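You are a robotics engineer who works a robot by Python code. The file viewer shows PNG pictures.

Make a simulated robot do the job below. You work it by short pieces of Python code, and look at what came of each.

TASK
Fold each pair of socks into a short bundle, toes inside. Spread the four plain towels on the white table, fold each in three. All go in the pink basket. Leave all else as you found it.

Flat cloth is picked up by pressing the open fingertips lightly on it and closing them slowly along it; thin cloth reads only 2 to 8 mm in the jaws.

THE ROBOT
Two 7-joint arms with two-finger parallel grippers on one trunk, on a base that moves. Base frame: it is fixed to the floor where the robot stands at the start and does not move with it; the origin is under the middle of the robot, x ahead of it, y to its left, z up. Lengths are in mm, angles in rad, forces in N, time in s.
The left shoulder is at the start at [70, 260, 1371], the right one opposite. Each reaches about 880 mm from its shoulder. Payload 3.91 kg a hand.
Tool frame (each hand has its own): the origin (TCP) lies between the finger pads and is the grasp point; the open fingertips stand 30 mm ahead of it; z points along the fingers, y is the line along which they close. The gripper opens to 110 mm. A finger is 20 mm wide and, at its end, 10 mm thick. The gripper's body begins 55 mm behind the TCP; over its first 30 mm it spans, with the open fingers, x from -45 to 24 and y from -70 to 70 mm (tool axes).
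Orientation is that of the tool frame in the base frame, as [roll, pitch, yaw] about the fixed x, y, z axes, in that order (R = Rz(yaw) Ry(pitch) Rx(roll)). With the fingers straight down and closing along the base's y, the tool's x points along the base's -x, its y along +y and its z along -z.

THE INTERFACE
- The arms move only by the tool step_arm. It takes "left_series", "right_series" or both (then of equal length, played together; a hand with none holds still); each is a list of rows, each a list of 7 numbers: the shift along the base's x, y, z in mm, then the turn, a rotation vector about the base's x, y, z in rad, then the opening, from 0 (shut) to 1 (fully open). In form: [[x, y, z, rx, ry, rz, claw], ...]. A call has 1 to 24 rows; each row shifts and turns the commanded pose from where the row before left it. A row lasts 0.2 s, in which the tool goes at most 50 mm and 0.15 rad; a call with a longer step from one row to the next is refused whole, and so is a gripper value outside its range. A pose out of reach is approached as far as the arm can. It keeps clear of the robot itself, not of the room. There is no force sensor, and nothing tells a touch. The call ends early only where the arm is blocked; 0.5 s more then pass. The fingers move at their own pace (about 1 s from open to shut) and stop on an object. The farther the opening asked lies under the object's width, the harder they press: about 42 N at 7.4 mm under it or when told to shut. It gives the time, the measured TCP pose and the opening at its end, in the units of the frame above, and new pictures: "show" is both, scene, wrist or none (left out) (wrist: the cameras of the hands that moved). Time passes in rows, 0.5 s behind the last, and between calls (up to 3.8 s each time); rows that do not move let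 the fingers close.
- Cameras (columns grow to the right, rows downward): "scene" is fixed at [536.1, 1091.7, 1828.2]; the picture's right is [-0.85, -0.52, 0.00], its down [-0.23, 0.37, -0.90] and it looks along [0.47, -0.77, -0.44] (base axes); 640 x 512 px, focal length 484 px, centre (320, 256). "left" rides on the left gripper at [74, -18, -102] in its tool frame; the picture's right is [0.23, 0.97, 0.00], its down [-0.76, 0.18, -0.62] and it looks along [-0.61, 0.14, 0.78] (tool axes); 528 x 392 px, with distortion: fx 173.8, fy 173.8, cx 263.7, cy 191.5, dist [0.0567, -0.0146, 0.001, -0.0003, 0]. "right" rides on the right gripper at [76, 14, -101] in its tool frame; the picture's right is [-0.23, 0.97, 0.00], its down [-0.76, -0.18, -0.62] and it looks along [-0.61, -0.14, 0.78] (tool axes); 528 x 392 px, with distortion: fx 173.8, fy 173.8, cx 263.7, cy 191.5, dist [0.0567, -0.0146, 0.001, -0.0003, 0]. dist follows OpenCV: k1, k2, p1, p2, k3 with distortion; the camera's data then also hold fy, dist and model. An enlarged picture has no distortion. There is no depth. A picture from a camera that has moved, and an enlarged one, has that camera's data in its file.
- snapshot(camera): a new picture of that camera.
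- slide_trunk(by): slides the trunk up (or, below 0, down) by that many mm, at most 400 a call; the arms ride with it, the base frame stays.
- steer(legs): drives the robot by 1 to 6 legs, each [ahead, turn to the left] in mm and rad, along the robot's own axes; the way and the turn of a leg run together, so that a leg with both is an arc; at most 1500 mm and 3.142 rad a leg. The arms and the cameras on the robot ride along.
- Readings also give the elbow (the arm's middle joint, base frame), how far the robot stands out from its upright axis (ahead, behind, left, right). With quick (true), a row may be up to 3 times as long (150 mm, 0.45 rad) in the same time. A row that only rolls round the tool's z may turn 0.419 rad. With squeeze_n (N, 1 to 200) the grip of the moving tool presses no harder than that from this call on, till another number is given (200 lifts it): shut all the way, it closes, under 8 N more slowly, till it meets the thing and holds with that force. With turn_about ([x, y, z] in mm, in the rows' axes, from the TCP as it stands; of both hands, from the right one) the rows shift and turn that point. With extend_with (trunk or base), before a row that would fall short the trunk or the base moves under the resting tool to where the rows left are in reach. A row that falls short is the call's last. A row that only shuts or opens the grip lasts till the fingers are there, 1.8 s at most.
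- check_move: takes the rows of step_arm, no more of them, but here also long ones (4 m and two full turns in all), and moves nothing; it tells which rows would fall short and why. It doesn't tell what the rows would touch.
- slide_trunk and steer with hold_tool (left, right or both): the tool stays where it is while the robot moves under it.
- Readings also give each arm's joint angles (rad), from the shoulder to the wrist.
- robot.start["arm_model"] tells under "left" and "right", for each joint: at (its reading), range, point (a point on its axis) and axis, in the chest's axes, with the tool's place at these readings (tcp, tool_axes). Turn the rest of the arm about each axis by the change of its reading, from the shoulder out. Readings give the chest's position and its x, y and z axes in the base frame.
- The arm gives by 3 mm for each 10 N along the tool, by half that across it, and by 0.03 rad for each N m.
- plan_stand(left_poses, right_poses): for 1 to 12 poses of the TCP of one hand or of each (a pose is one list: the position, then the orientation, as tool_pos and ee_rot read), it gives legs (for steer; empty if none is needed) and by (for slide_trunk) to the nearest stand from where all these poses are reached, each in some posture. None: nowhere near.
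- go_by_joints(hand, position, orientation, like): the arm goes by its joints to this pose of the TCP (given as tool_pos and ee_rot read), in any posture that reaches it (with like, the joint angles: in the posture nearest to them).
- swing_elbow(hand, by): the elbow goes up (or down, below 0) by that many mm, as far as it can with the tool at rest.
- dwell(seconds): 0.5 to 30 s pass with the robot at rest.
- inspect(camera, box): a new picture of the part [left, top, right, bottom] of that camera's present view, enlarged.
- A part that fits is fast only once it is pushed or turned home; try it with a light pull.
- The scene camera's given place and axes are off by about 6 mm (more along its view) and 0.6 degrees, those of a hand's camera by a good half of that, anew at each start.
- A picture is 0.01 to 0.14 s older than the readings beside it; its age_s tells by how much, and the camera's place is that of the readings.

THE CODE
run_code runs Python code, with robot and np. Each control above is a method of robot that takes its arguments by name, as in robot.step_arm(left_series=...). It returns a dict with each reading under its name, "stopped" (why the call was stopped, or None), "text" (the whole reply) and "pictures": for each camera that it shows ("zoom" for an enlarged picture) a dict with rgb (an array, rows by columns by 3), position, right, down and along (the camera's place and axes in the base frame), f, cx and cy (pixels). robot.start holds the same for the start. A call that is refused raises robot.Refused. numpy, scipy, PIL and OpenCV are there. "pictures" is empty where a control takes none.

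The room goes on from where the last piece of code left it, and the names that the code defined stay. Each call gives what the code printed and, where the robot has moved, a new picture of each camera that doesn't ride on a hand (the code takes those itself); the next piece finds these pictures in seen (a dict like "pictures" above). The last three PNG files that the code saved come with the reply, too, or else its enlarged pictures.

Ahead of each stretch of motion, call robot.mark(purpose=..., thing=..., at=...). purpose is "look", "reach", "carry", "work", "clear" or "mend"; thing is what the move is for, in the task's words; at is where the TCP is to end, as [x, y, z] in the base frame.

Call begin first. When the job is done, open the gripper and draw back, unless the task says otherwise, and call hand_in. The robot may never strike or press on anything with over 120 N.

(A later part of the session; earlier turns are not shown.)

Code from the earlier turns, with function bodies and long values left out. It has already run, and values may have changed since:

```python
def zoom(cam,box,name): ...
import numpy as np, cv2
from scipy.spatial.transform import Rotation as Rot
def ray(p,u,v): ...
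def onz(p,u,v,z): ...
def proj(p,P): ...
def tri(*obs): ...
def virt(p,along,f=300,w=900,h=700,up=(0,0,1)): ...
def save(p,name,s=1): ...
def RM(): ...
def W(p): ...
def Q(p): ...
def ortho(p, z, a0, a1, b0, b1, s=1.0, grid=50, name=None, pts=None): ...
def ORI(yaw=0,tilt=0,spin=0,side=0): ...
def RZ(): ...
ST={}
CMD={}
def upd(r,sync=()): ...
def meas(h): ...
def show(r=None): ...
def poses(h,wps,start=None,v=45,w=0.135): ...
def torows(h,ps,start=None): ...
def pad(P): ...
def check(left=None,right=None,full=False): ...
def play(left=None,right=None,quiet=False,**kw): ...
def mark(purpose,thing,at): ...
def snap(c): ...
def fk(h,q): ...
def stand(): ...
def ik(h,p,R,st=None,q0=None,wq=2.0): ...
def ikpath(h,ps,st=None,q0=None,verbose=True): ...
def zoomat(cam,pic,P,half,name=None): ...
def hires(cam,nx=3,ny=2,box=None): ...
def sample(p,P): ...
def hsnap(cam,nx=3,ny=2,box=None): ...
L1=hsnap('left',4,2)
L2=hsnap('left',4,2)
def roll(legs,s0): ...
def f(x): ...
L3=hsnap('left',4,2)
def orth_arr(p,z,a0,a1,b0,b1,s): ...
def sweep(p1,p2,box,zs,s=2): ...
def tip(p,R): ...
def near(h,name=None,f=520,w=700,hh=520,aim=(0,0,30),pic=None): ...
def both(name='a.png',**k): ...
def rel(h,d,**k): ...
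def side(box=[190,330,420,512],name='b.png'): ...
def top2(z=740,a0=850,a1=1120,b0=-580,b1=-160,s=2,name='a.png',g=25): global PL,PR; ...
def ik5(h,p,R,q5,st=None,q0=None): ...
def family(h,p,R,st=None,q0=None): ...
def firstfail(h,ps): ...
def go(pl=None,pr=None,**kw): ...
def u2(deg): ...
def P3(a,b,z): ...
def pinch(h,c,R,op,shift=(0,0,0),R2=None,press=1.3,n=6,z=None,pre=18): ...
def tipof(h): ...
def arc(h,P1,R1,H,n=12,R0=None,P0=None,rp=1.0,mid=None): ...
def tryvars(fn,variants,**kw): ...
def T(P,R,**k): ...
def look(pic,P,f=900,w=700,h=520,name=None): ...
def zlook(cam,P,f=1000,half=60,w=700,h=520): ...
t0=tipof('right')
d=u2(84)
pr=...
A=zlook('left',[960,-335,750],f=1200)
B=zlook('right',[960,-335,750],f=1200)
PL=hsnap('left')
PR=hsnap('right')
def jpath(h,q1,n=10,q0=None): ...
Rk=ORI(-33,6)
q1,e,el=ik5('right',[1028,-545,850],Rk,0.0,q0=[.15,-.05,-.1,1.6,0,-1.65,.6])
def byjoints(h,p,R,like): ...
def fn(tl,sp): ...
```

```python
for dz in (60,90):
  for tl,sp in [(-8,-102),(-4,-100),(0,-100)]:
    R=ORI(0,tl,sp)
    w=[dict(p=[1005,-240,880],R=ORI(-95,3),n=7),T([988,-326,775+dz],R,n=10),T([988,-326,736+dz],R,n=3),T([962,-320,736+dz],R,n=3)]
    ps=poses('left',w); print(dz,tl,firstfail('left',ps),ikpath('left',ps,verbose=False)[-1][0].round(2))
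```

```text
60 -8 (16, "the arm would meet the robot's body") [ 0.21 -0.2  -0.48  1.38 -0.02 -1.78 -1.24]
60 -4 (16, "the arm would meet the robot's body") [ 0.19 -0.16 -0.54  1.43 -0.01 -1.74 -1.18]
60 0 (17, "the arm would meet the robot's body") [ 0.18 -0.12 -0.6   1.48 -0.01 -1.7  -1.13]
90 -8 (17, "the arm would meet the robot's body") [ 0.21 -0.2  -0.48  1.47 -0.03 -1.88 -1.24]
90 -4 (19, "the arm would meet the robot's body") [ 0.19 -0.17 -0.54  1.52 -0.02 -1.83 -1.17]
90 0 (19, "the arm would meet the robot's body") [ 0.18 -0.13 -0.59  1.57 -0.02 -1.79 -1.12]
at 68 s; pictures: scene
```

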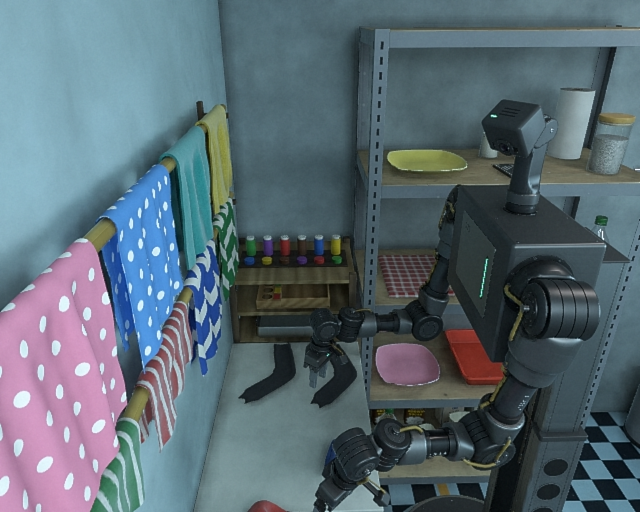

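```python
for sd in (-9,-6,-3):
    R=ORI(-15,0,0,sd)
    w=[dict(p=[990,-220,850],R=ORI(-25,8),n=7,g=0.55),T([974,-276,775],R,n=7),T([974,-276,736],R,n=3),T([968,-300,736],R,n=3)]
    ps=poses('left',w); print(sd,firstfail('left',ps),ikpath('left',ps,verbose=False)[-1][0].round(2))
```

```text
-9 (12, "the arm would meet the robot's body") [ 0.12 -0.26 -0.32  1.29  0.48 -1.46 -0.38]
-6 (None, None) [ 0.13 -0.23 -0.41  1.28  0.5  -1.47 -0.31]
-3 (15, "the arm would meet the robot's body") [ 0.15 -0.2  -0.51  1.27  0.52 -1.47 -0.25]
at 68 s; pictures: scene
```

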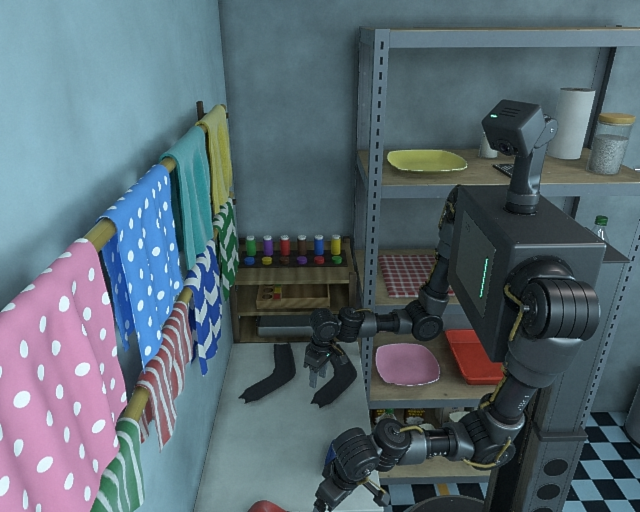

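```python
def turn(deg,hold=None,ahead=0.):
    g={h:CMD[h][2] for h in CMD}
    r=robot.steer(legs=[[float(ahead),float(np.radians(deg))]],**({'hold_tool':hold} if hold else {})); upd(r,sync=('left','right')); show(r); return r
def trunk(by,hold=None):
    r=robot.slide_trunk(by=float(by),**({'hold_tool':hold} if hold else {})); upd(r,sync=('left','right')); show(r); return r
mark('reach','blue sock bundle',[971,-280,762])
turn(-12)
Rl=ORI(-15,0,0,-7)
pl=poses('left',[T([980,-272,790],Rl,g=58/110,n=8)])
go(pl)
PL=hsnap('left'); ortho(PL,748,850,1120,-450,-180,3,25,'a.png'); near('left','b.png',f=400);
```

```text
left pos [1041.8 -190.   881.1] err [0. 0. 0.] rerr 0.000 open 98.6 elbow [ 715. -154.  998.] q [0.068, -0.126, 0.089, 1.855, 0.497, -1.749, -1.367]
right pos [ 973.8 -641.1  849.9] err [0. 0. 0.] rerr 0.000 open 43.8 elbow [ 650. -633. 1003.] q [0.166, 0.031, -0.211, 1.634, -0.063, -1.712, 0.843]
t 70.6 base [ 545. -338.] hd -12.2 chest z 1370.9 out [530.0, 280.0, 350.0, 320.0]
every row is in reach
left pos [ 980.3 -268.9  819.8] err [-0.7 -0.4  0. ] rerr 0.007 open 58.2 elbow [ 715. -131.  995.] q [0.061, -0.028, -0.377, 1.658, 0.766, -1.73, -0.426]
right pos [ 973.8 -642.   849.8] err [-0.  -0.9 -0.1] rerr 0.001 open 43.8 elbow [ 650. -633. 1003.] q [0.166, 0.033, -0.209, 1.634, -0.063, -1.712, 0.843]
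t 72.5 base [ 545. -338.] hd -12.2 chest z 1370.9 out [530.0, 280.0, 320.0, 320.0]
at 73 s; pictures: scene, a.png, b.png
```

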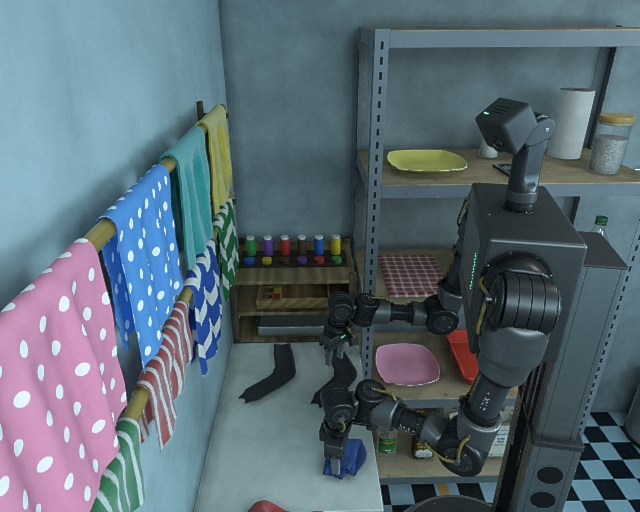

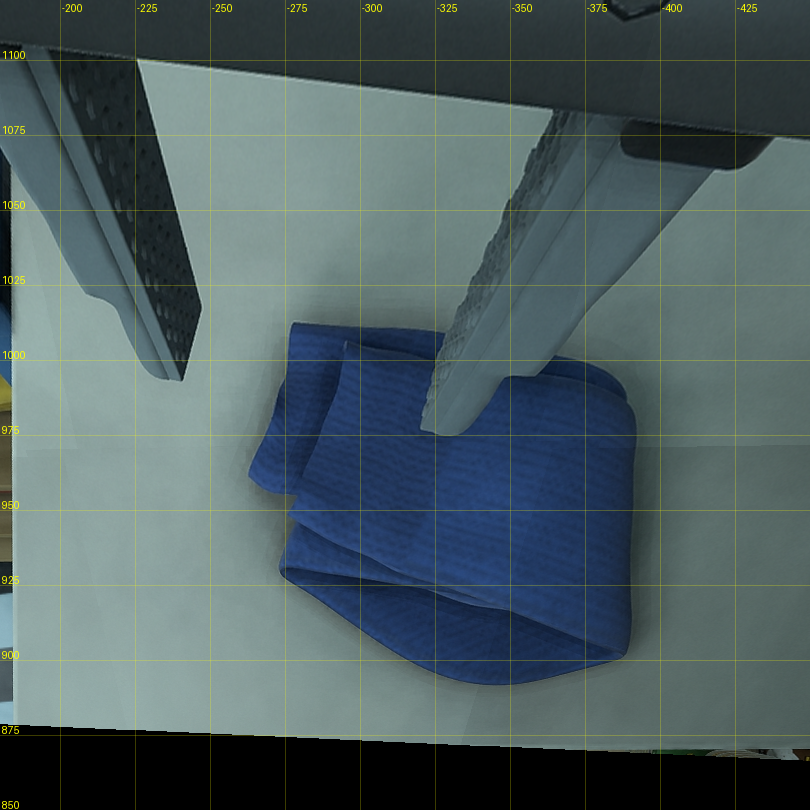

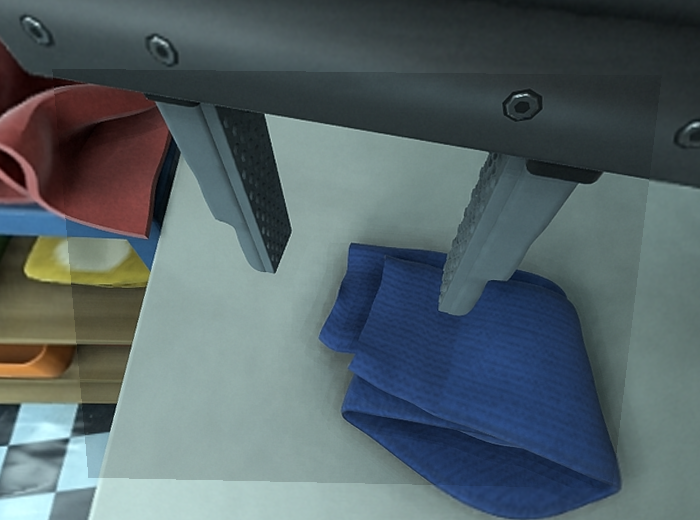

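```python
pl=poses('left',pinch('left',(971,-287),Rl,62,shift=-20*u2(75),R2=ORI(-15,0,0,-9),pre=30,press=1.5))
go(pl); near('left','a.png',f=500);
```

```text
every row is in reach
left pos [ 968.1 -300.8  768. ] err [1.1 1.  6.4] rerr 0.005 open 8.6 elbow [ 688. -169.  999.] q [0.003, -0.162, -0.143, 1.508, 0.131, -1.52, -0.035]
right pos [ 972.9 -641.   850.5] err [-0.9  0.1  0.6] rerr 0.003 open 43.8 elbow [ 650. -633. 1003.] q [0.166, 0.033, -0.209, 1.632, -0.063, -1.71, 0.843]
t 76.0 base [ 545. -338.] hd -12.2 chest z 1371.4 out [520.0, 280.0, 330.0, 320.0]
at 76 s; pictures: scene, a.png
```

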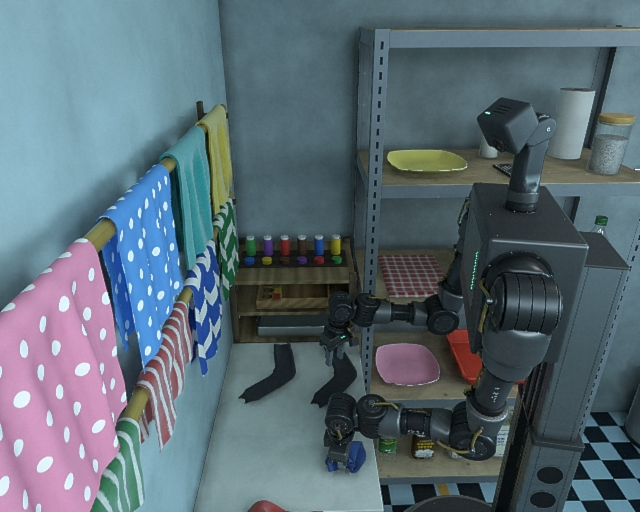

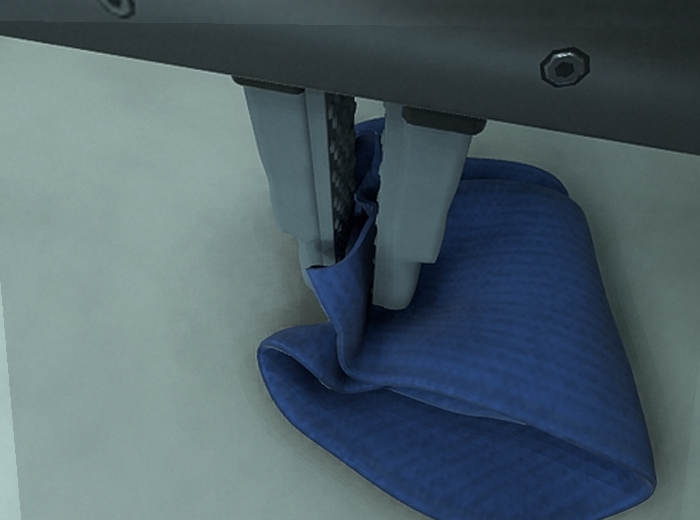

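```python
A=zlook('scene',[965,-305,745],f=6000,half=45);B=zlook('right',[965,-305,745],f=1600,half=45); save(np.hstack([A['rgb'],B['rgb']]),'a.png')
near('left','b.png',f=1100,pic=hsnap('left',1,1,[200,90,330,190]));
```

```text
at 76 s; pictures: a.png, b.png
```

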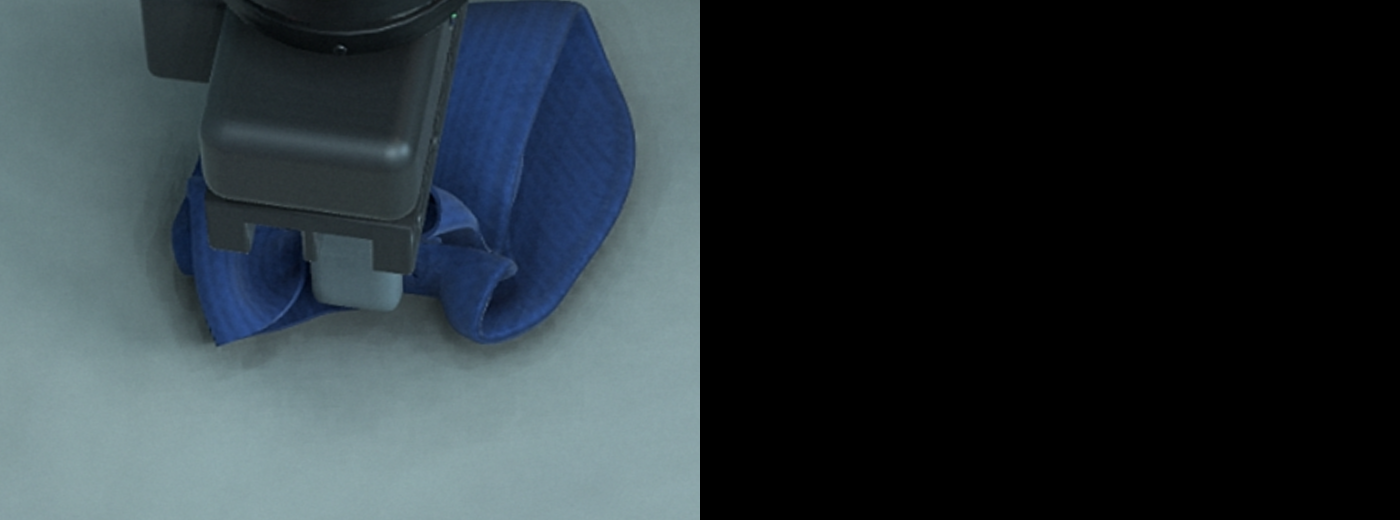

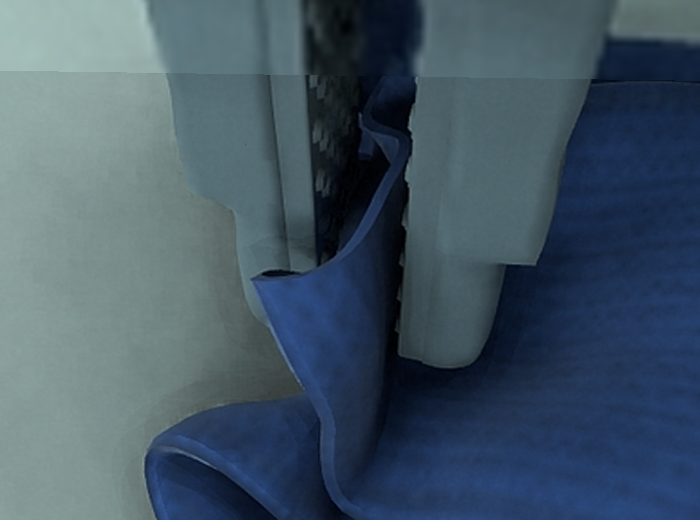

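```python
mark('carry','blue sock bundle',[1270,185,790])
pl=poses('left',[T(tipof('left')+[0,0,42],ORI(-15,2,0,0),n=3)])
go(pl)
A=zlook('scene',[965,-305,755],f=6000,half=45);B=near('left',f=450); save(np.hstack([A['rgb'],B['rgb']]),'a.png')
```

```text
every row is in reach
left pos [ 964.9 -306.7  803.6] err [ 0.1 -0.7 -0.3] rerr 0.002 open 8.3 elbow [ 712. -118.  994.] q [0.047, 0.012, -0.503, 1.63, 0.251, -1.639, 0.201]
right pos [ 974.  -641.8  850. ] err [ 0.2 -0.7  0.1] rerr 0.001 open 43.8 elbow [ 650. -633. 1003.] q [0.166, 0.031, -0.209, 1.634, -0.063, -1.712, 0.843]
t 77.1 base [ 545. -338.] hd -12.2 chest z 1371.3 out [530.0, 280.0, 330.0, 320.0]
at 77 s; pictures: scene, a.png
```

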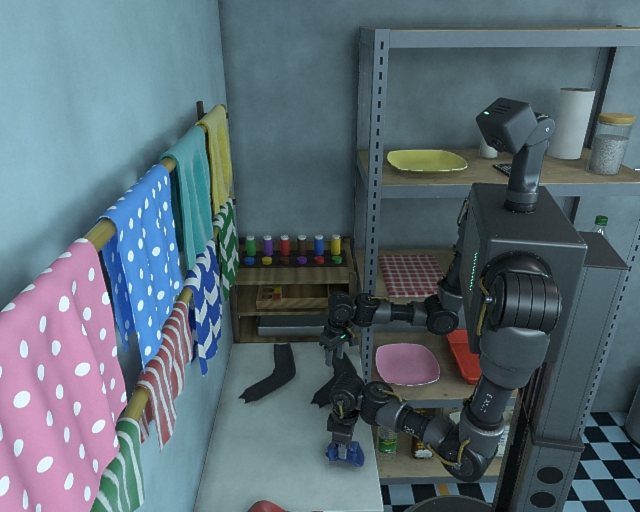

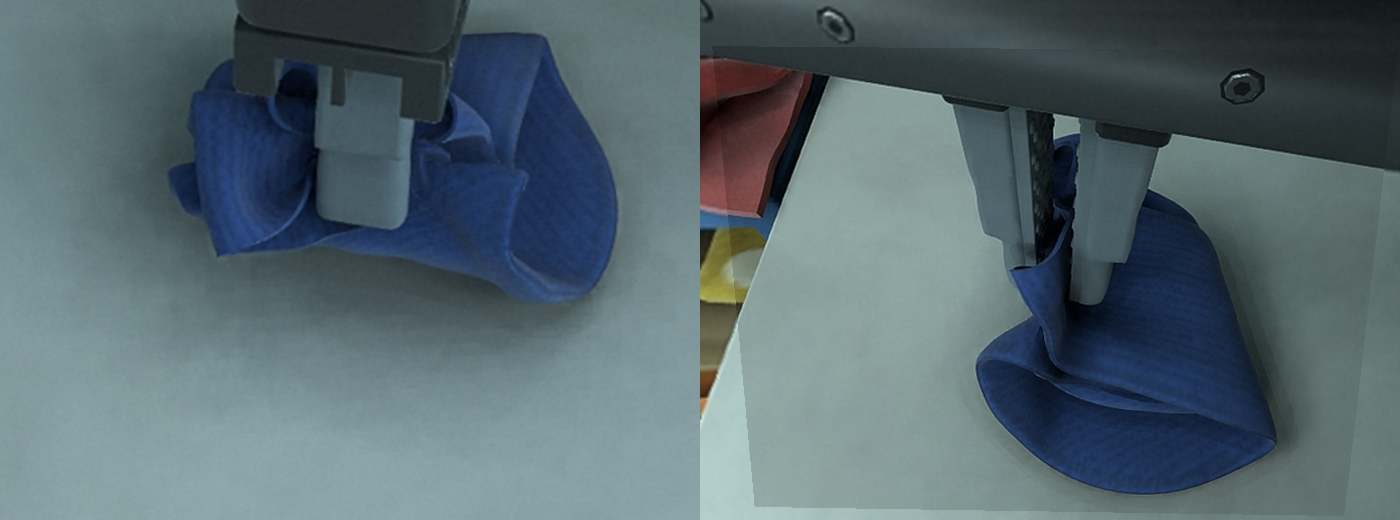

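```python
def fn(tl):
    pl=poses('left',[T([1010,-270,870],ORI(0,14,-45),n=5),T([1100,-120,940],ORI(0,24,-75),n=6),T([1200,185,945],ORI(0,tl,-90),n=9)])
    pr=poses('right',[dict(p=[1075,-600,935],R=ORI(-33,18),n=10)])
    return pl,pr
tryvars(fn,[(20,),(26,)])
trunk(-90)
near('left','a.png',f=330,pic=hsnap('left'));
```

```text
(20,) left hand would fall short: row 6, 7, 8, 9, 10, 11, 12, 13, 14, 15, 16, 17, 18, 19, 20 (row 6: the arm would meet the robot's body; short by 10.0 mm and 0.035 rad; another posture of the arm reaches t
(26,) left hand would fall short: row 6, 7, 8, 9, 10, 11 (row 6: the arm would meet the robot's body; short by 10.0 mm and 0.035 rad; another posture of the arm reaches the last pose; with extend_with the r
Traceback (most recent call last):
  File "code52", line 6, in <module>
    tryvars(fn,[(20,),(26,)])
    ~~~~~~~^^^^^^^^^^^^^^^^^^
  File "code35", line 11, in tryvars
    raise RuntimeError('no variant in reach')
RuntimeError: no variant in reach
at 77 s; pictures: scene
```

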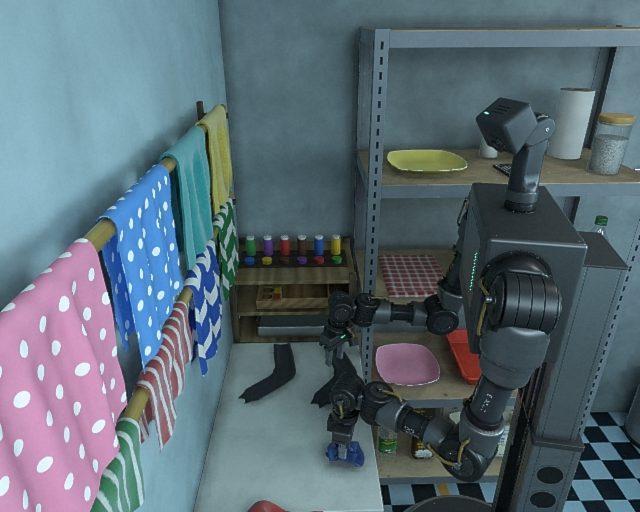

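```python
def fn(tl,t2):
    pl=poses('left',[T([1000,-290,835],ORI(0,12,-50),n=5),T([1050,-240,880],ORI(0,18,-88),n=5),T([1110,-100,940],ORI(0,t2,-90),n=4),T([1200,185,945],ORI(0,tl,-90),n=7)])
    pr=poses('right',[dict(p=[1075,-600,935],R=ORI(-33,18),n=10)])
    return pl,pr
ikpath('left',fn(22,24)[0][1::2])
tryvars(fn,[(22,24),(28,28)])
trunk(-90)
near('left','a.png',f=330,pic=hsnap('left'));
```

```text
0 [ 976. -300.  828.] e 0.0 [ 0.06  0.07 -0.53  1.72  0.16 -1.67  0.08] elb [ 722. -100.  995.]
1 [ 988. -293.  852.] e 0.0 [ 0.07  0.11 -0.54  1.8   0.07 -1.69 -0.06] elb [729. -85. 996.]
2 [1003. -280.  873.] e 0.0 [ 0.07  0.13 -0.49  1.86 -0.03 -1.7  -0.27] elb [732. -78. 997.]
3 [1022. -260.  891.] e 0.0 [ 0.07  0.13 -0.39  1.91 -0.12 -1.71 -0.54] elb [734. -76. 998.]
4 [1041. -240.  909.] e 0.0 [ 0.07  0.1  -0.27  1.94 -0.21 -1.71 -0.84] elb [732. -81. 997.]
5 [1069. -170.  938.] e 0.0 [ 0.06  0.05  0.01  2.01 -0.19 -1.71 -1.15] elb [726. -92. 996.]
6 [1098. -100.  967.] e 0.0 [ 0.12 -0.03  0.29  2.03 -0.16 -1.73 -1.5 ] elb [ 745. -116.  999.]
7 [1124.  -19.  969.] e 0.0 [ 0.25 -0.04  0.58  1.92 -0.15 -1.73 -1.8 ] elb [ 788. -123. 1011.]
8 [1150.   63.  970.] e 0.0 [ 0.38  0.04  0.78  1.75 -0.17 -1.72 -1.99] elb [ 837.  -97. 1030.]
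9 [1176.  144.  972.] e 0.0 [ 0.49  0.19  0.9   1.51 -0.19 -1.67 -2.09] elb [ 877.  -47. 1057.]
variant (22, 24)
left pos [1189.   185.4  972.2] err [ 0.3  0.4 -0.6] rerr 0.006 open 8.0 elbow [ 891.  -13. 1075.] q [0.539, 0.286, 0.927, 1.354, -0.271, -1.614, -2.059]
right pos [1074.9 -600.4  934.9] err [-0.1 -0.4 -0.1] rerr 0.002 open 43.8 elbow [ 735. -647. 1036.] q [0.415, 0.038, -0.436, 1.578, -0.106, -1.717, 0.885]
t 82.8 base [ 545. -338.] hd -12.2 chest z 1370.7 out [600.0, 280.0, 730.0, 330.0]
left pos [1189.   186.1  882.9] err [0. 0. 0.] rerr 0.000 open 8.0 elbow [891. -13. 985.] q [0.539, 0.284, 0.918, 1.356, -0.225, -1.614, -2.096]
right pos [1074.8 -600.5  845.8] err [0. 0. 0.] rerr 0.000 open 43.8 elbow [ 736. -646.  946.] q [0.414, 0.037, -0.424, 1.576, -0.136, -1.717, 0.902]
t 84.6 base [ 545. -338.] hd -12.2 chest z 1281.2 out [600.0, 280.0, 730.0, 330.0]
at 85 s; pictures: scene, a.png
```

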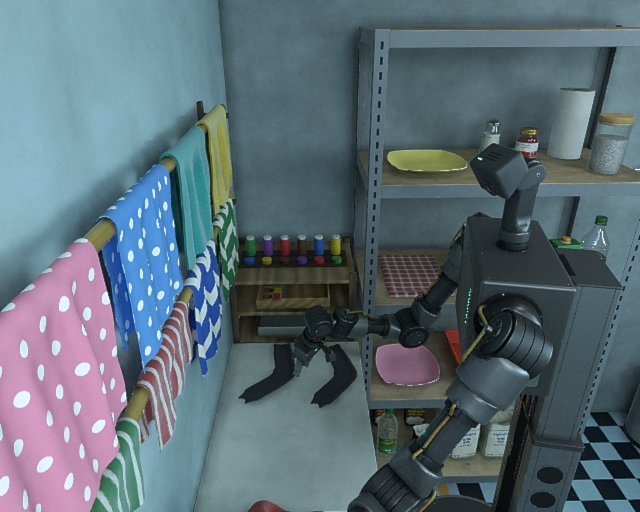

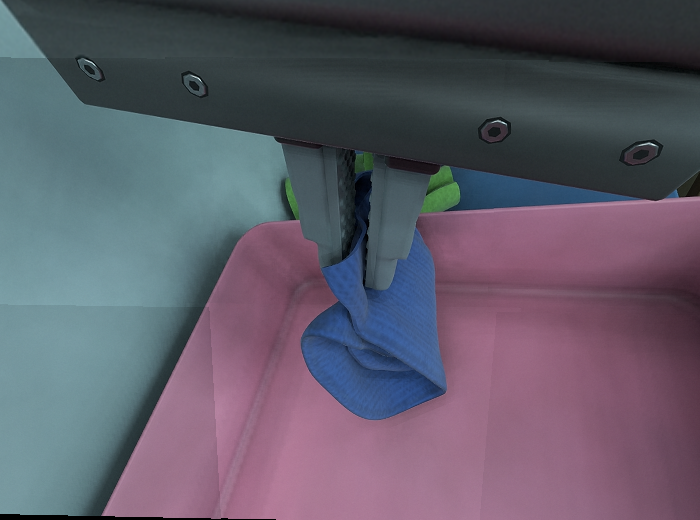

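```python
def fn(tl):
    R=ORI(0,tl,-90)
    pl=poses('left',[T([1203,174,812],ORI(0,18,-90),n=3),T([1228,173,785],ORI(0,18,-90),n=2),T([1258,173,764],R,n=3),T([1262,173,764],R,g=0.2,n=1),T([1270,173,766],R,g=0.32,n=2),T([1272,173,766],R,n=1),T([1255,176,830],R,n=3),T([1180,185,890],ORI(0,18,-90),n=3)])
    return pl,None
tryvars(fn,[(16,),(20,),(25,)])
PL=hsnap('left'); ortho(PL,748,1020,1340,100,440,2.5,25,'a.png'); look(PL,[1240,185,745],f=900,name='b.png');
```

```text
variant (16,)
left pos [1170.5  183.9  918.7] err [-0.2 -1.1  0.2] rerr 0.005 open 34.9 elbow [898. -11. 991.] q [0.562, 0.297, 0.915, 1.454, -0.276, -1.799, -2.049]
right pos [1075.  -600.5  845.1] err [ 0.1  0.  -0.7] rerr 0.002 open 43.8 elbow [ 736. -646.  946.] q [0.414, 0.037, -0.424, 1.576, -0.136, -1.716, 0.902]
t 90.2 base [ 545. -338.] hd -12.2 chest z 1281.1 out [600.0, 280.0, 730.0, 330.0]
at 90 s; pictures: scene, a.png, b.png
```

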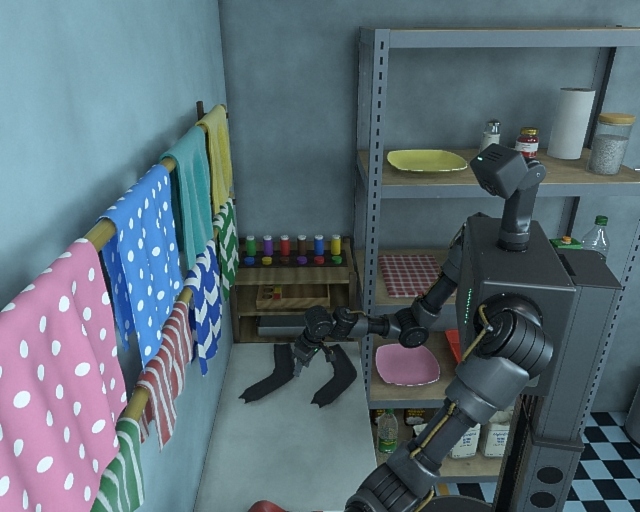

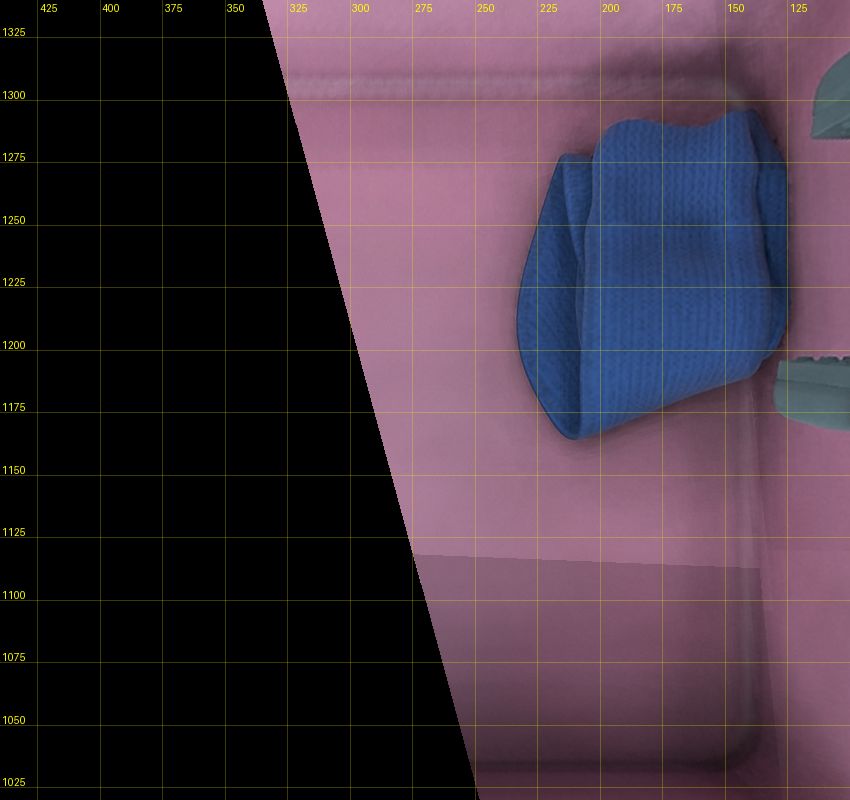

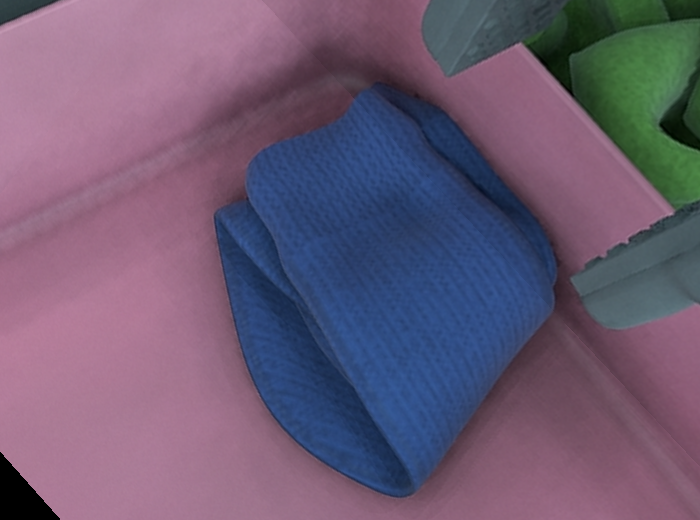

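```python
Rr=ORI(-33,0,0,-2)
pl=poses('left',[dict(p=[1140,-60,915],R=ORI(0,18,-100),n=6),dict(p=[1085,-265,900],R=ORI(0,16,-118),n=6)])
pr=poses('right',[T([1026,-543,775],Rr,g=44/110,n=6)])
mark('reach','near black sock',[1026,-543,762])
go(pl,pr)
PR=hsnap('right'); ortho(PR,736,880,1120,-680,-440,3,25,'a.png');
```

```text
every row is in reach
left pos [1084.8 -265.9  900.2] err [-0.2 -0.9  0.2] rerr 0.008 open 34.9 elbow [ 789. -167.  927.] q [0.272, -0.103, -0.08, 1.925, -0.412, -1.969, -1.398]
right pos [1026.2 -541.7  804. ] err [-0.3  0.5 -1. ] rerr 0.008 open 43.8 elbow [ 727. -585.  940.] q [0.354, -0.126, -0.319, 1.471, -0.117, -1.869, 0.815]
t 93.3 base [ 545. -338.] hd -12.2 chest z 1280.8 out [560.0, 280.0, 320.0, 320.0]
at 93 s; pictures: scene, a.png
```

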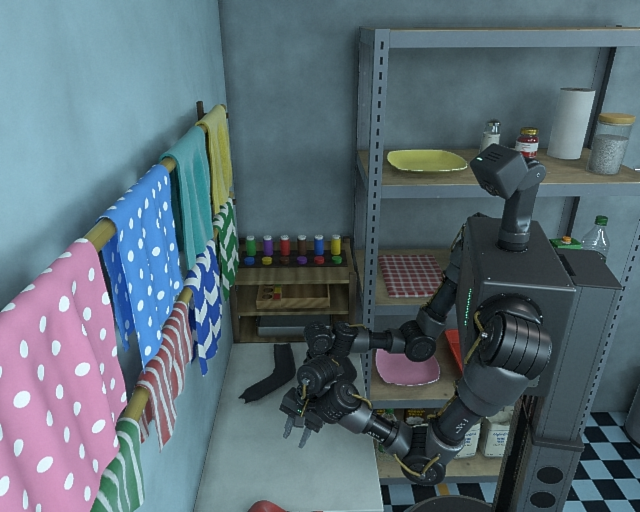

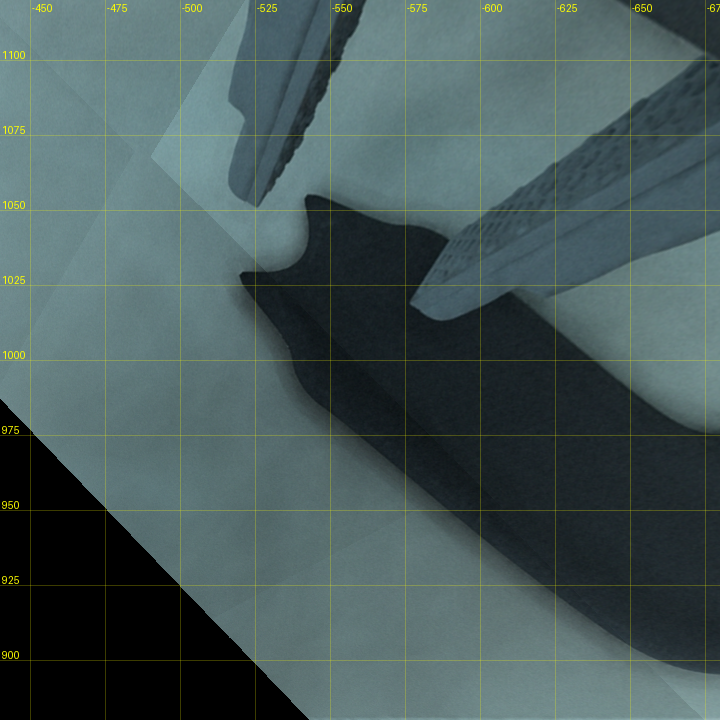

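```python
Rr=ORI(-35,0,0,-2)
w=pinch('right',(1029,-543),Rr,44,shift=-12*u2(55),n=5)
pr=poses('right',w); pr+=poses('right',[dict(p=pr[-1][0]+[3,6,14],n=1)],start=pr[-1])
go(None,pr)
assert ST['right_opening']>1.0
mark('carry','near black sock',[1062,-225,775])
turn(32)
PR=hsnap('right');PL=hsnap('left'); S=hsnap('scene')
ortho(S,736,860,1340,-900,-170,1.5,50,'a.png'); near('right','b.png',f=400,pic=PR);
```

```text
every row is in reach
left pos [1084.7 -265.8  900.4] err [-0.3 -0.8  0.4] rerr 0.008 open 34.9 elbow [ 789. -167.  927.] q [0.271, -0.103, -0.079, 1.925, -0.412, -1.969, -1.401]
right pos [1025.3 -545.9  774.1] err [-0.4  0.1 -1.3] rerr 0.006 open 2.6 elbow [ 723. -589.  938.] q [0.344, -0.112, -0.323, 1.393, -0.096, -1.782, 0.833]
t 95.9 base [ 545. -338.] hd -12.2 chest z 1280.7 out [560.0, 280.0, 320.0, 320.0]
left pos [961.9  10.1 900. ] err [0. 0. 0.] rerr 0.000 open 34.9 elbow [659. -64. 927.] q [0.269, -0.103, -0.077, 1.927, -0.412, -1.967, -1.401]
right pos [1062.6 -258.2  774.3] err [0. 0. 0.] rerr 0.000 open 2.6 elbow [ 830. -455.  938.] q [0.346, -0.112, -0.321, 1.395, -0.096, -1.782, 0.831]
t 98.0 base [ 547. -341.] hd 20.4 chest z 1280.8 out [560.0, 280.0, 320.0, 320.0]
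at 98 s; pictures: scene, a.png, b.png
```

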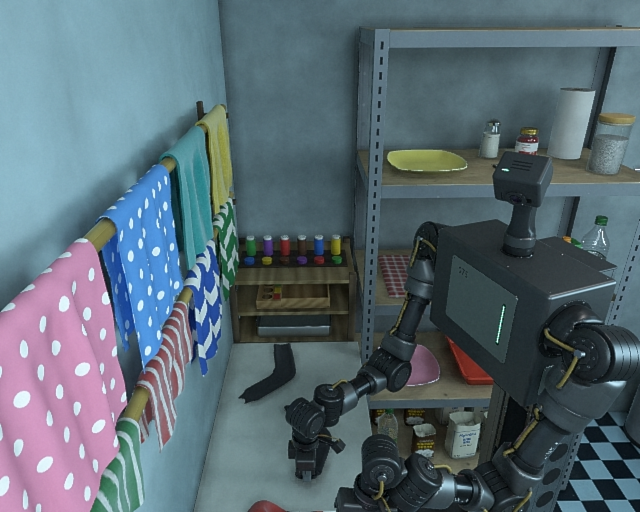

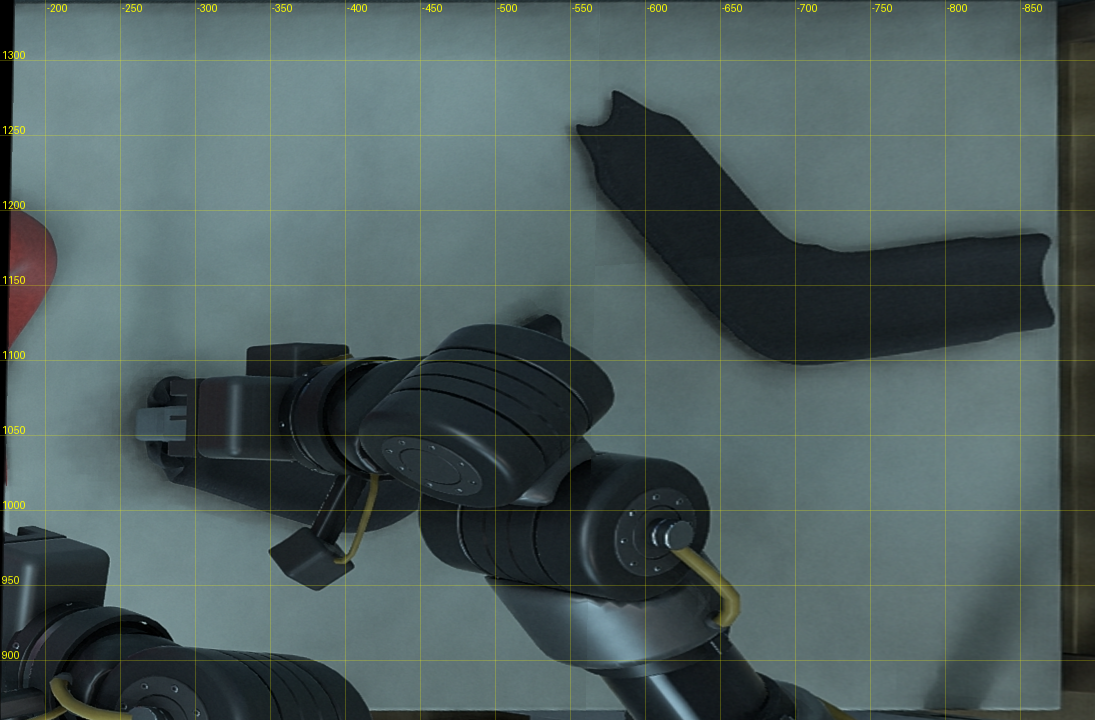

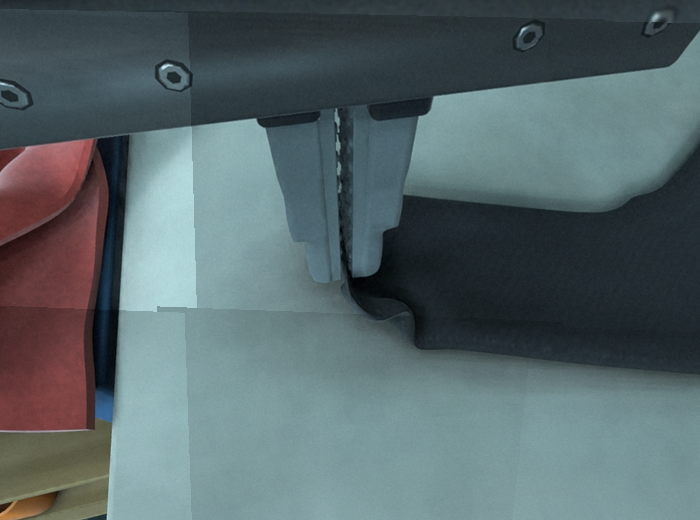

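```python
Rr=ORI(-12,0,0,0); d=u2(78); t0=P3(1070,-228,741)
def fn(tl):
    R2=ORI(0,tl,-25,0)
    return None,poses('right',[T(t0,Rr,n=3),T(t0+d*4,Rr,g=0.14,n=1),T(t0+d*12,Rr,g=0.24,n=1),T(t0+d*28+[0,0,-2],Rr,n=2),T(t0+d*22+[0,0,45],ORI(-12,4),n=2),T([1180,-420,830],ORI(0,14,-20),g=0.4,n=6),T([1255,-570,790],R2,n=5)])
mark('reach','far black sock',[1255,-572,762])
tryvars(fn,[(6,),(10,),(14,)])
PR=hsnap('right');PL=hsnap('left'); S=hsnap('scene')
ortho(S,736,860,1340,-900,-170,1.5,50,'a.png'); ortho(PR,736,1120,1340,-720,-480,3,25,'b.png'); ortho(PL,736,860,1340,-700,-170,1.5,50,'c.png');
```

```text
variant (6,)
left pos [961.7  10.7 899.8] err [-0.2  0.6 -0.2] rerr 0.002 open 34.9 elbow [659. -64. 927.] q [0.269, -0.103, -0.077, 1.927, -0.412, -1.967, -1.401]
right pos [1251.2 -569.7  820. ] err [-0.7  0.3  0.2] rerr 0.003 open 44.5 elbow [ 923. -563.  971.] q [0.504, 0.187, 0.335, 1.257, -0.012, -1.689, 0.422]
t 102.7 base [ 547. -341.] hd 20.4 chest z 1280.8 out [630.0, 280.0, 320.0, 520.0]
at 103 s; pictures: scene, a.png, b.png, c.png
```

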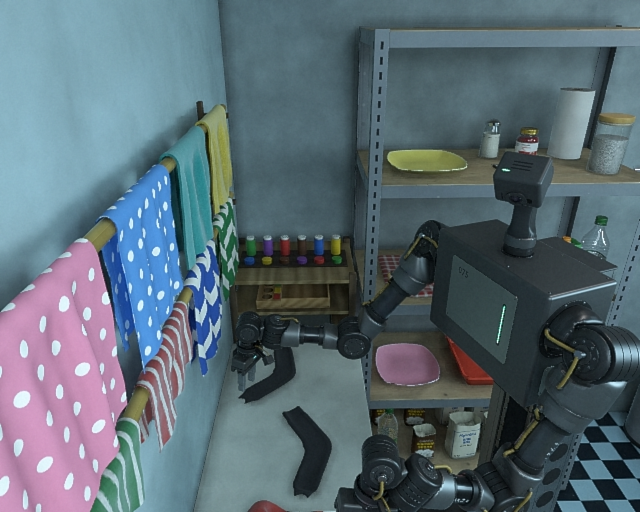

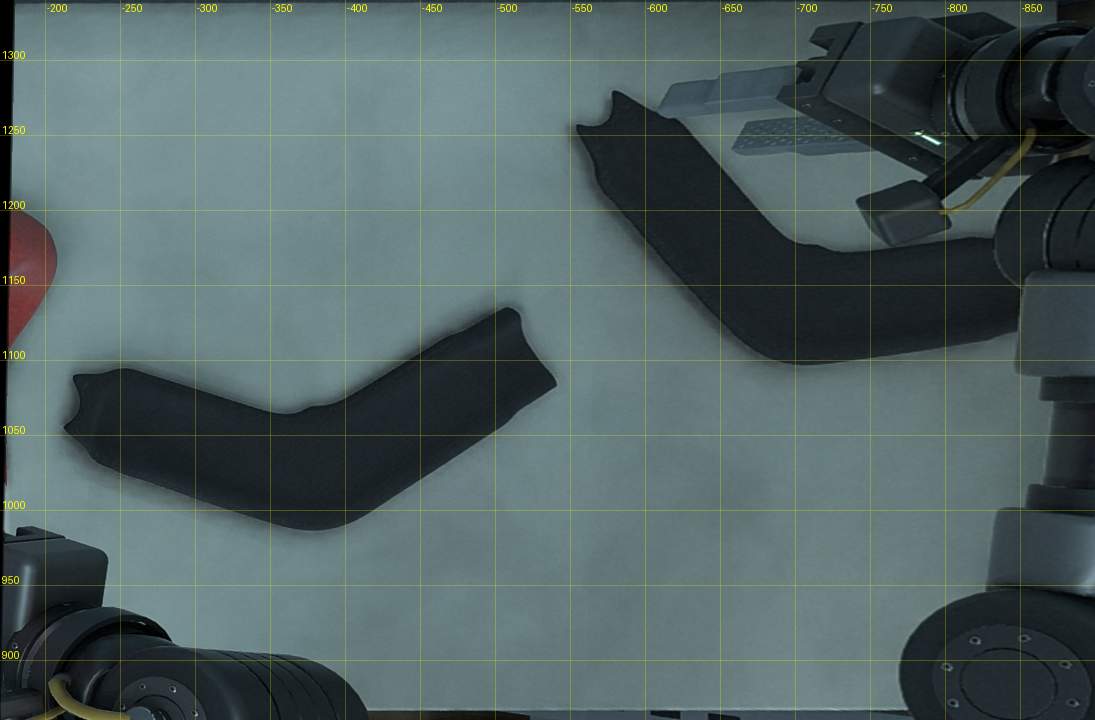

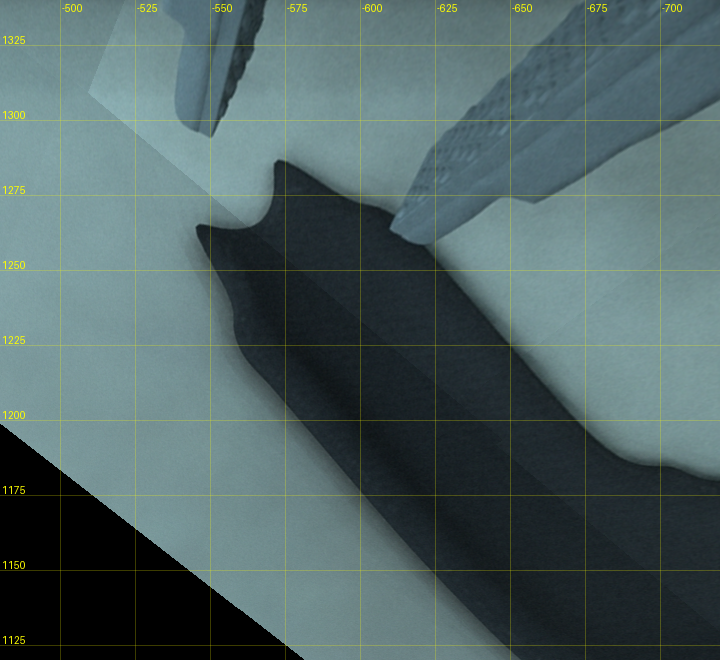

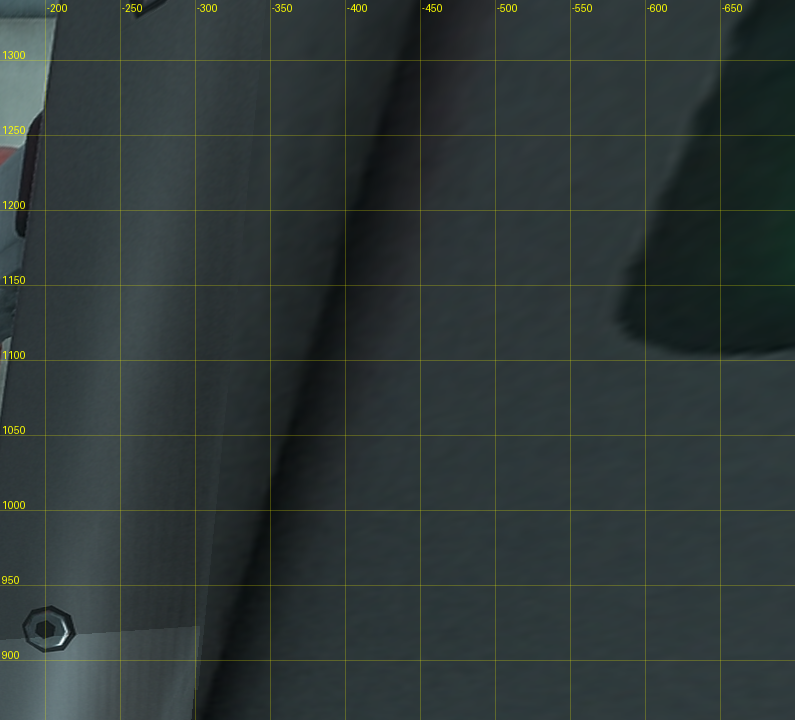

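```python
for tz in (1370,1425):
    st=stand()[:3]+(tz,)
    for tl in (0,12):
      for sd in (0,-30,-45,-60,30,45):
        R=ORI(-8,tl,0,sd); p=tip([1033,-507,1035],R)
        q,e,el,wr=ik('right',p,R,st,[.3,0.2,0.2,2.0,0,-1.8,.3],wq=1); print(tz,tl,sd,'e %.0f'%e,q.round(2),el.round(),wr.round())
```

```text
1370 0 0 e 78 [ 0.69  0.95 -1.5   2.48  1.44 -1.98  0.55] [ 953. -773. 1182.] [ 955. -519. 1213.]
1370 0 -30 e 134 [ 0.02  0.41 -0.23  2.28 -0.   -1.98  0.67] [ 788. -680. 1021.] [ 976. -479. 1165.]
1370 0 -45 e 162 [ 0.1   0.55 -0.42  2.19 -0.   -1.98  0.76] [ 825. -711. 1044.] [ 985. -463. 1143.]
1370 0 -60 e 191 [ 0.21  0.64 -0.63  2.09  0.   -1.98  0.81] [ 861. -725. 1068.] [ 998. -449. 1118.]
1370 0 30 e 76 [ 0.06  0.63 -0.5   2.48  1.44 -1.98  0.  ] [ 821. -738. 1057.] [ 950. -569. 1200.]
1370 0 45 e 94 [-0.03  0.39 -0.23  2.48  1.44 -1.98 -0.22] [ 771. -680. 1017.] [ 938. -582. 1185.]
1370 12 0 e 42 [ 0.86  0.95 -1.69  2.48  1.44 -1.98  0.64] [ 976. -766. 1206.] [ 957. -510. 1219.]
1370 12 -30 e 105 [ 0.14 -0.37  0.69  2.46 -1.27 -1.98  0.74] [ 730. -421. 1017.] [ 930. -475. 1187.]
1370 12 -45 e 146 [ 0.13  0.63 -0.53  2.24 -0.   -1.98  0.96] [ 839. -731. 1060.] [ 970. -462. 1147.]
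1370 12 -60 e 181 [ 0.24  0.69 -0.71  2.13  0.   -1.98  1.01] [ 871. -736. 1080.] [ 986. -450. 1120.]
1370 12 30 e 45 [ 0.03  0.58 -0.4   2.48  1.44 -1.98 -0.18] [ 808. -728. 1047.] [ 949. -578. 1200.]
1370 12 45 e 71 [-0.04  0.32 -0.14  2.48  1.44 -1.98 -0.45] [ 759. -660. 1009.] [ 934. -589. 1182.]
1425 0 0 e 63 [-0.02 -0.    0.2   2.26 -0.   -1.98  0.29] [ 727. -554. 1046.] [ 986. -514. 1214.]
1425 0 -30 e 106 [ 0.03  0.39 -0.28  2.14 -0.   -1.98  0.72] [ 790. -671. 1073.] [ 993. -462. 1182.]
1425 0 -45 e 135 [ 0.13  0.5  -0.49  2.04  0.   -1.98  0.82] [ 828. -693. 1093.] [1001. -442. 1156.]
1425 0 -60 e 165 [ 0.24  0.56 -0.7   1.9   0.   -1.98  0.88] [ 864. -696. 1110.] [1015. -423. 1123.]
1425 0 30 e 65 [ 0.17 -0.37  0.71  2.26  0.2  -1.98 -0.35] [ 740. -418. 1074.] [ 977. -574. 1197.]
1425 0 45 e 86 [ 0.18 -0.37  0.72  2.22  0.54 -1.98 -0.61] [ 745. -416. 1075.] [ 971. -590. 1177.]
1425 12 0 e 24 [ 0.64  0.9  -1.48  2.39  1.44 -1.98  0.51] [ 947. -763. 1219.] [ 961. -508. 1239.]
1425 12 -30 e 86 [ 0.06  0.5  -0.42  2.2  -0.   -1.98  0.93] [ 807. -701. 1089.] [ 972. -456. 1187.]
1425 12 -45 e 121 [ 0.16  0.58 -0.61  2.09  0.   -1.98  1.03] [ 842. -712. 1107.] [ 983. -440. 1159.]
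1425 12 -60 e 157 [ 0.27  0.61 -0.79  1.94  0.   -1.98  1.08] [ 873. -708. 1121.] [1000. -424. 1126.]
1425 12 30 e 33 [-0.05  0.4  -0.23  2.39  1.44 -1.98 -0.43] [ 763. -686. 1073.] [ 948. -583. 1216.]
1425 12 45 e 66 [-0.07  0.14  0.02  2.37  1.44 -1.98 -0.73] [ 724. -606. 1049.] [ 934. -592. 1196.]
at 103 s; pictures: none, as the robot has not moved
```

```python
Rr=ORI(-5,0,0,-2)
w=pinch('right',(1252,-561),Rr,50,shift=-14*u2(85),n=5)
pr=poses('right',w)
go(None,pr); near('right','a.png',f=600)
assert ST['right_opening']>1.0
mark('carry','far black sock',[1070,-230,780])
pr=poses('right',[T([1235,-592,765],ORI(-10,6),n=2),T([1185,-640,815],ORI(-20,18),n=4)])
go(None,pr)
trunk(142)
side(); near('right','c.png',f=400);
```

```text
every row is in reach
left pos [961.6  10.7 899.9] err [-0.3  0.6 -0.1] rerr 0.002 open 34.9 elbow [659. -64. 927.] q [0.269, -0.103, -0.077, 1.927, -0.412, -1.967, -1.401]
right pos [1250.8 -572.7  762.6] err [-0.   1.2  1.2] rerr 0.003 open 3.5 elbow [ 943. -572.  987.] q [0.562, 0.236, 0.29, 0.958, -0.155, -1.564, 0.227]
t 105.1 base [ 547. -341.] hd 20.4 chest z 1280.8 out [630.0, 280.0, 320.0, 520.0]
every row is in reach
left pos [962.3  10.5 899.7] err [ 0.4  0.4 -0.3] rerr 0.002 open 34.9 elbow [659. -64. 927.] q [0.271, -0.103, -0.077, 1.927, -0.412, -1.967, -1.401]
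right pos [1176.  -636.6  843.1] err [-0.3  0.2 -0.4] rerr 0.004 open 3.2 elbow [ 827. -595.  924.] q [0.206, 0.169, 0.449, 1.742, -0.086, -1.698, 0.321]
t 107.0 base [ 547. -341.] hd 20.4 chest z 1280.8 out [550.0, 280.0, 320.0, 540.0]
left pos [ 962.3    9.9 1040.8] err [0. 0. 0.] rerr 0.000 open 34.9 elbow [ 658.  -65. 1068.] q [0.269, -0.105, -0.077, 1.925, -0.415, -1.965, -1.398]
right pos [1175.8 -637.7  984.9] err [0. 0. 0.] rerr 0.000 open 3.2 elbow [ 828. -593. 1066.] q [0.209, 0.166, 0.464, 1.74, -0.12, -1.698, 0.34]
t 109.4 base [ 547. -341.] hd 20.4 chest z 1422.7 out [550.0, 280.0, 320.0, 540.0]
at 110 s; pictures: scene, a.png, b.png, c.png
```

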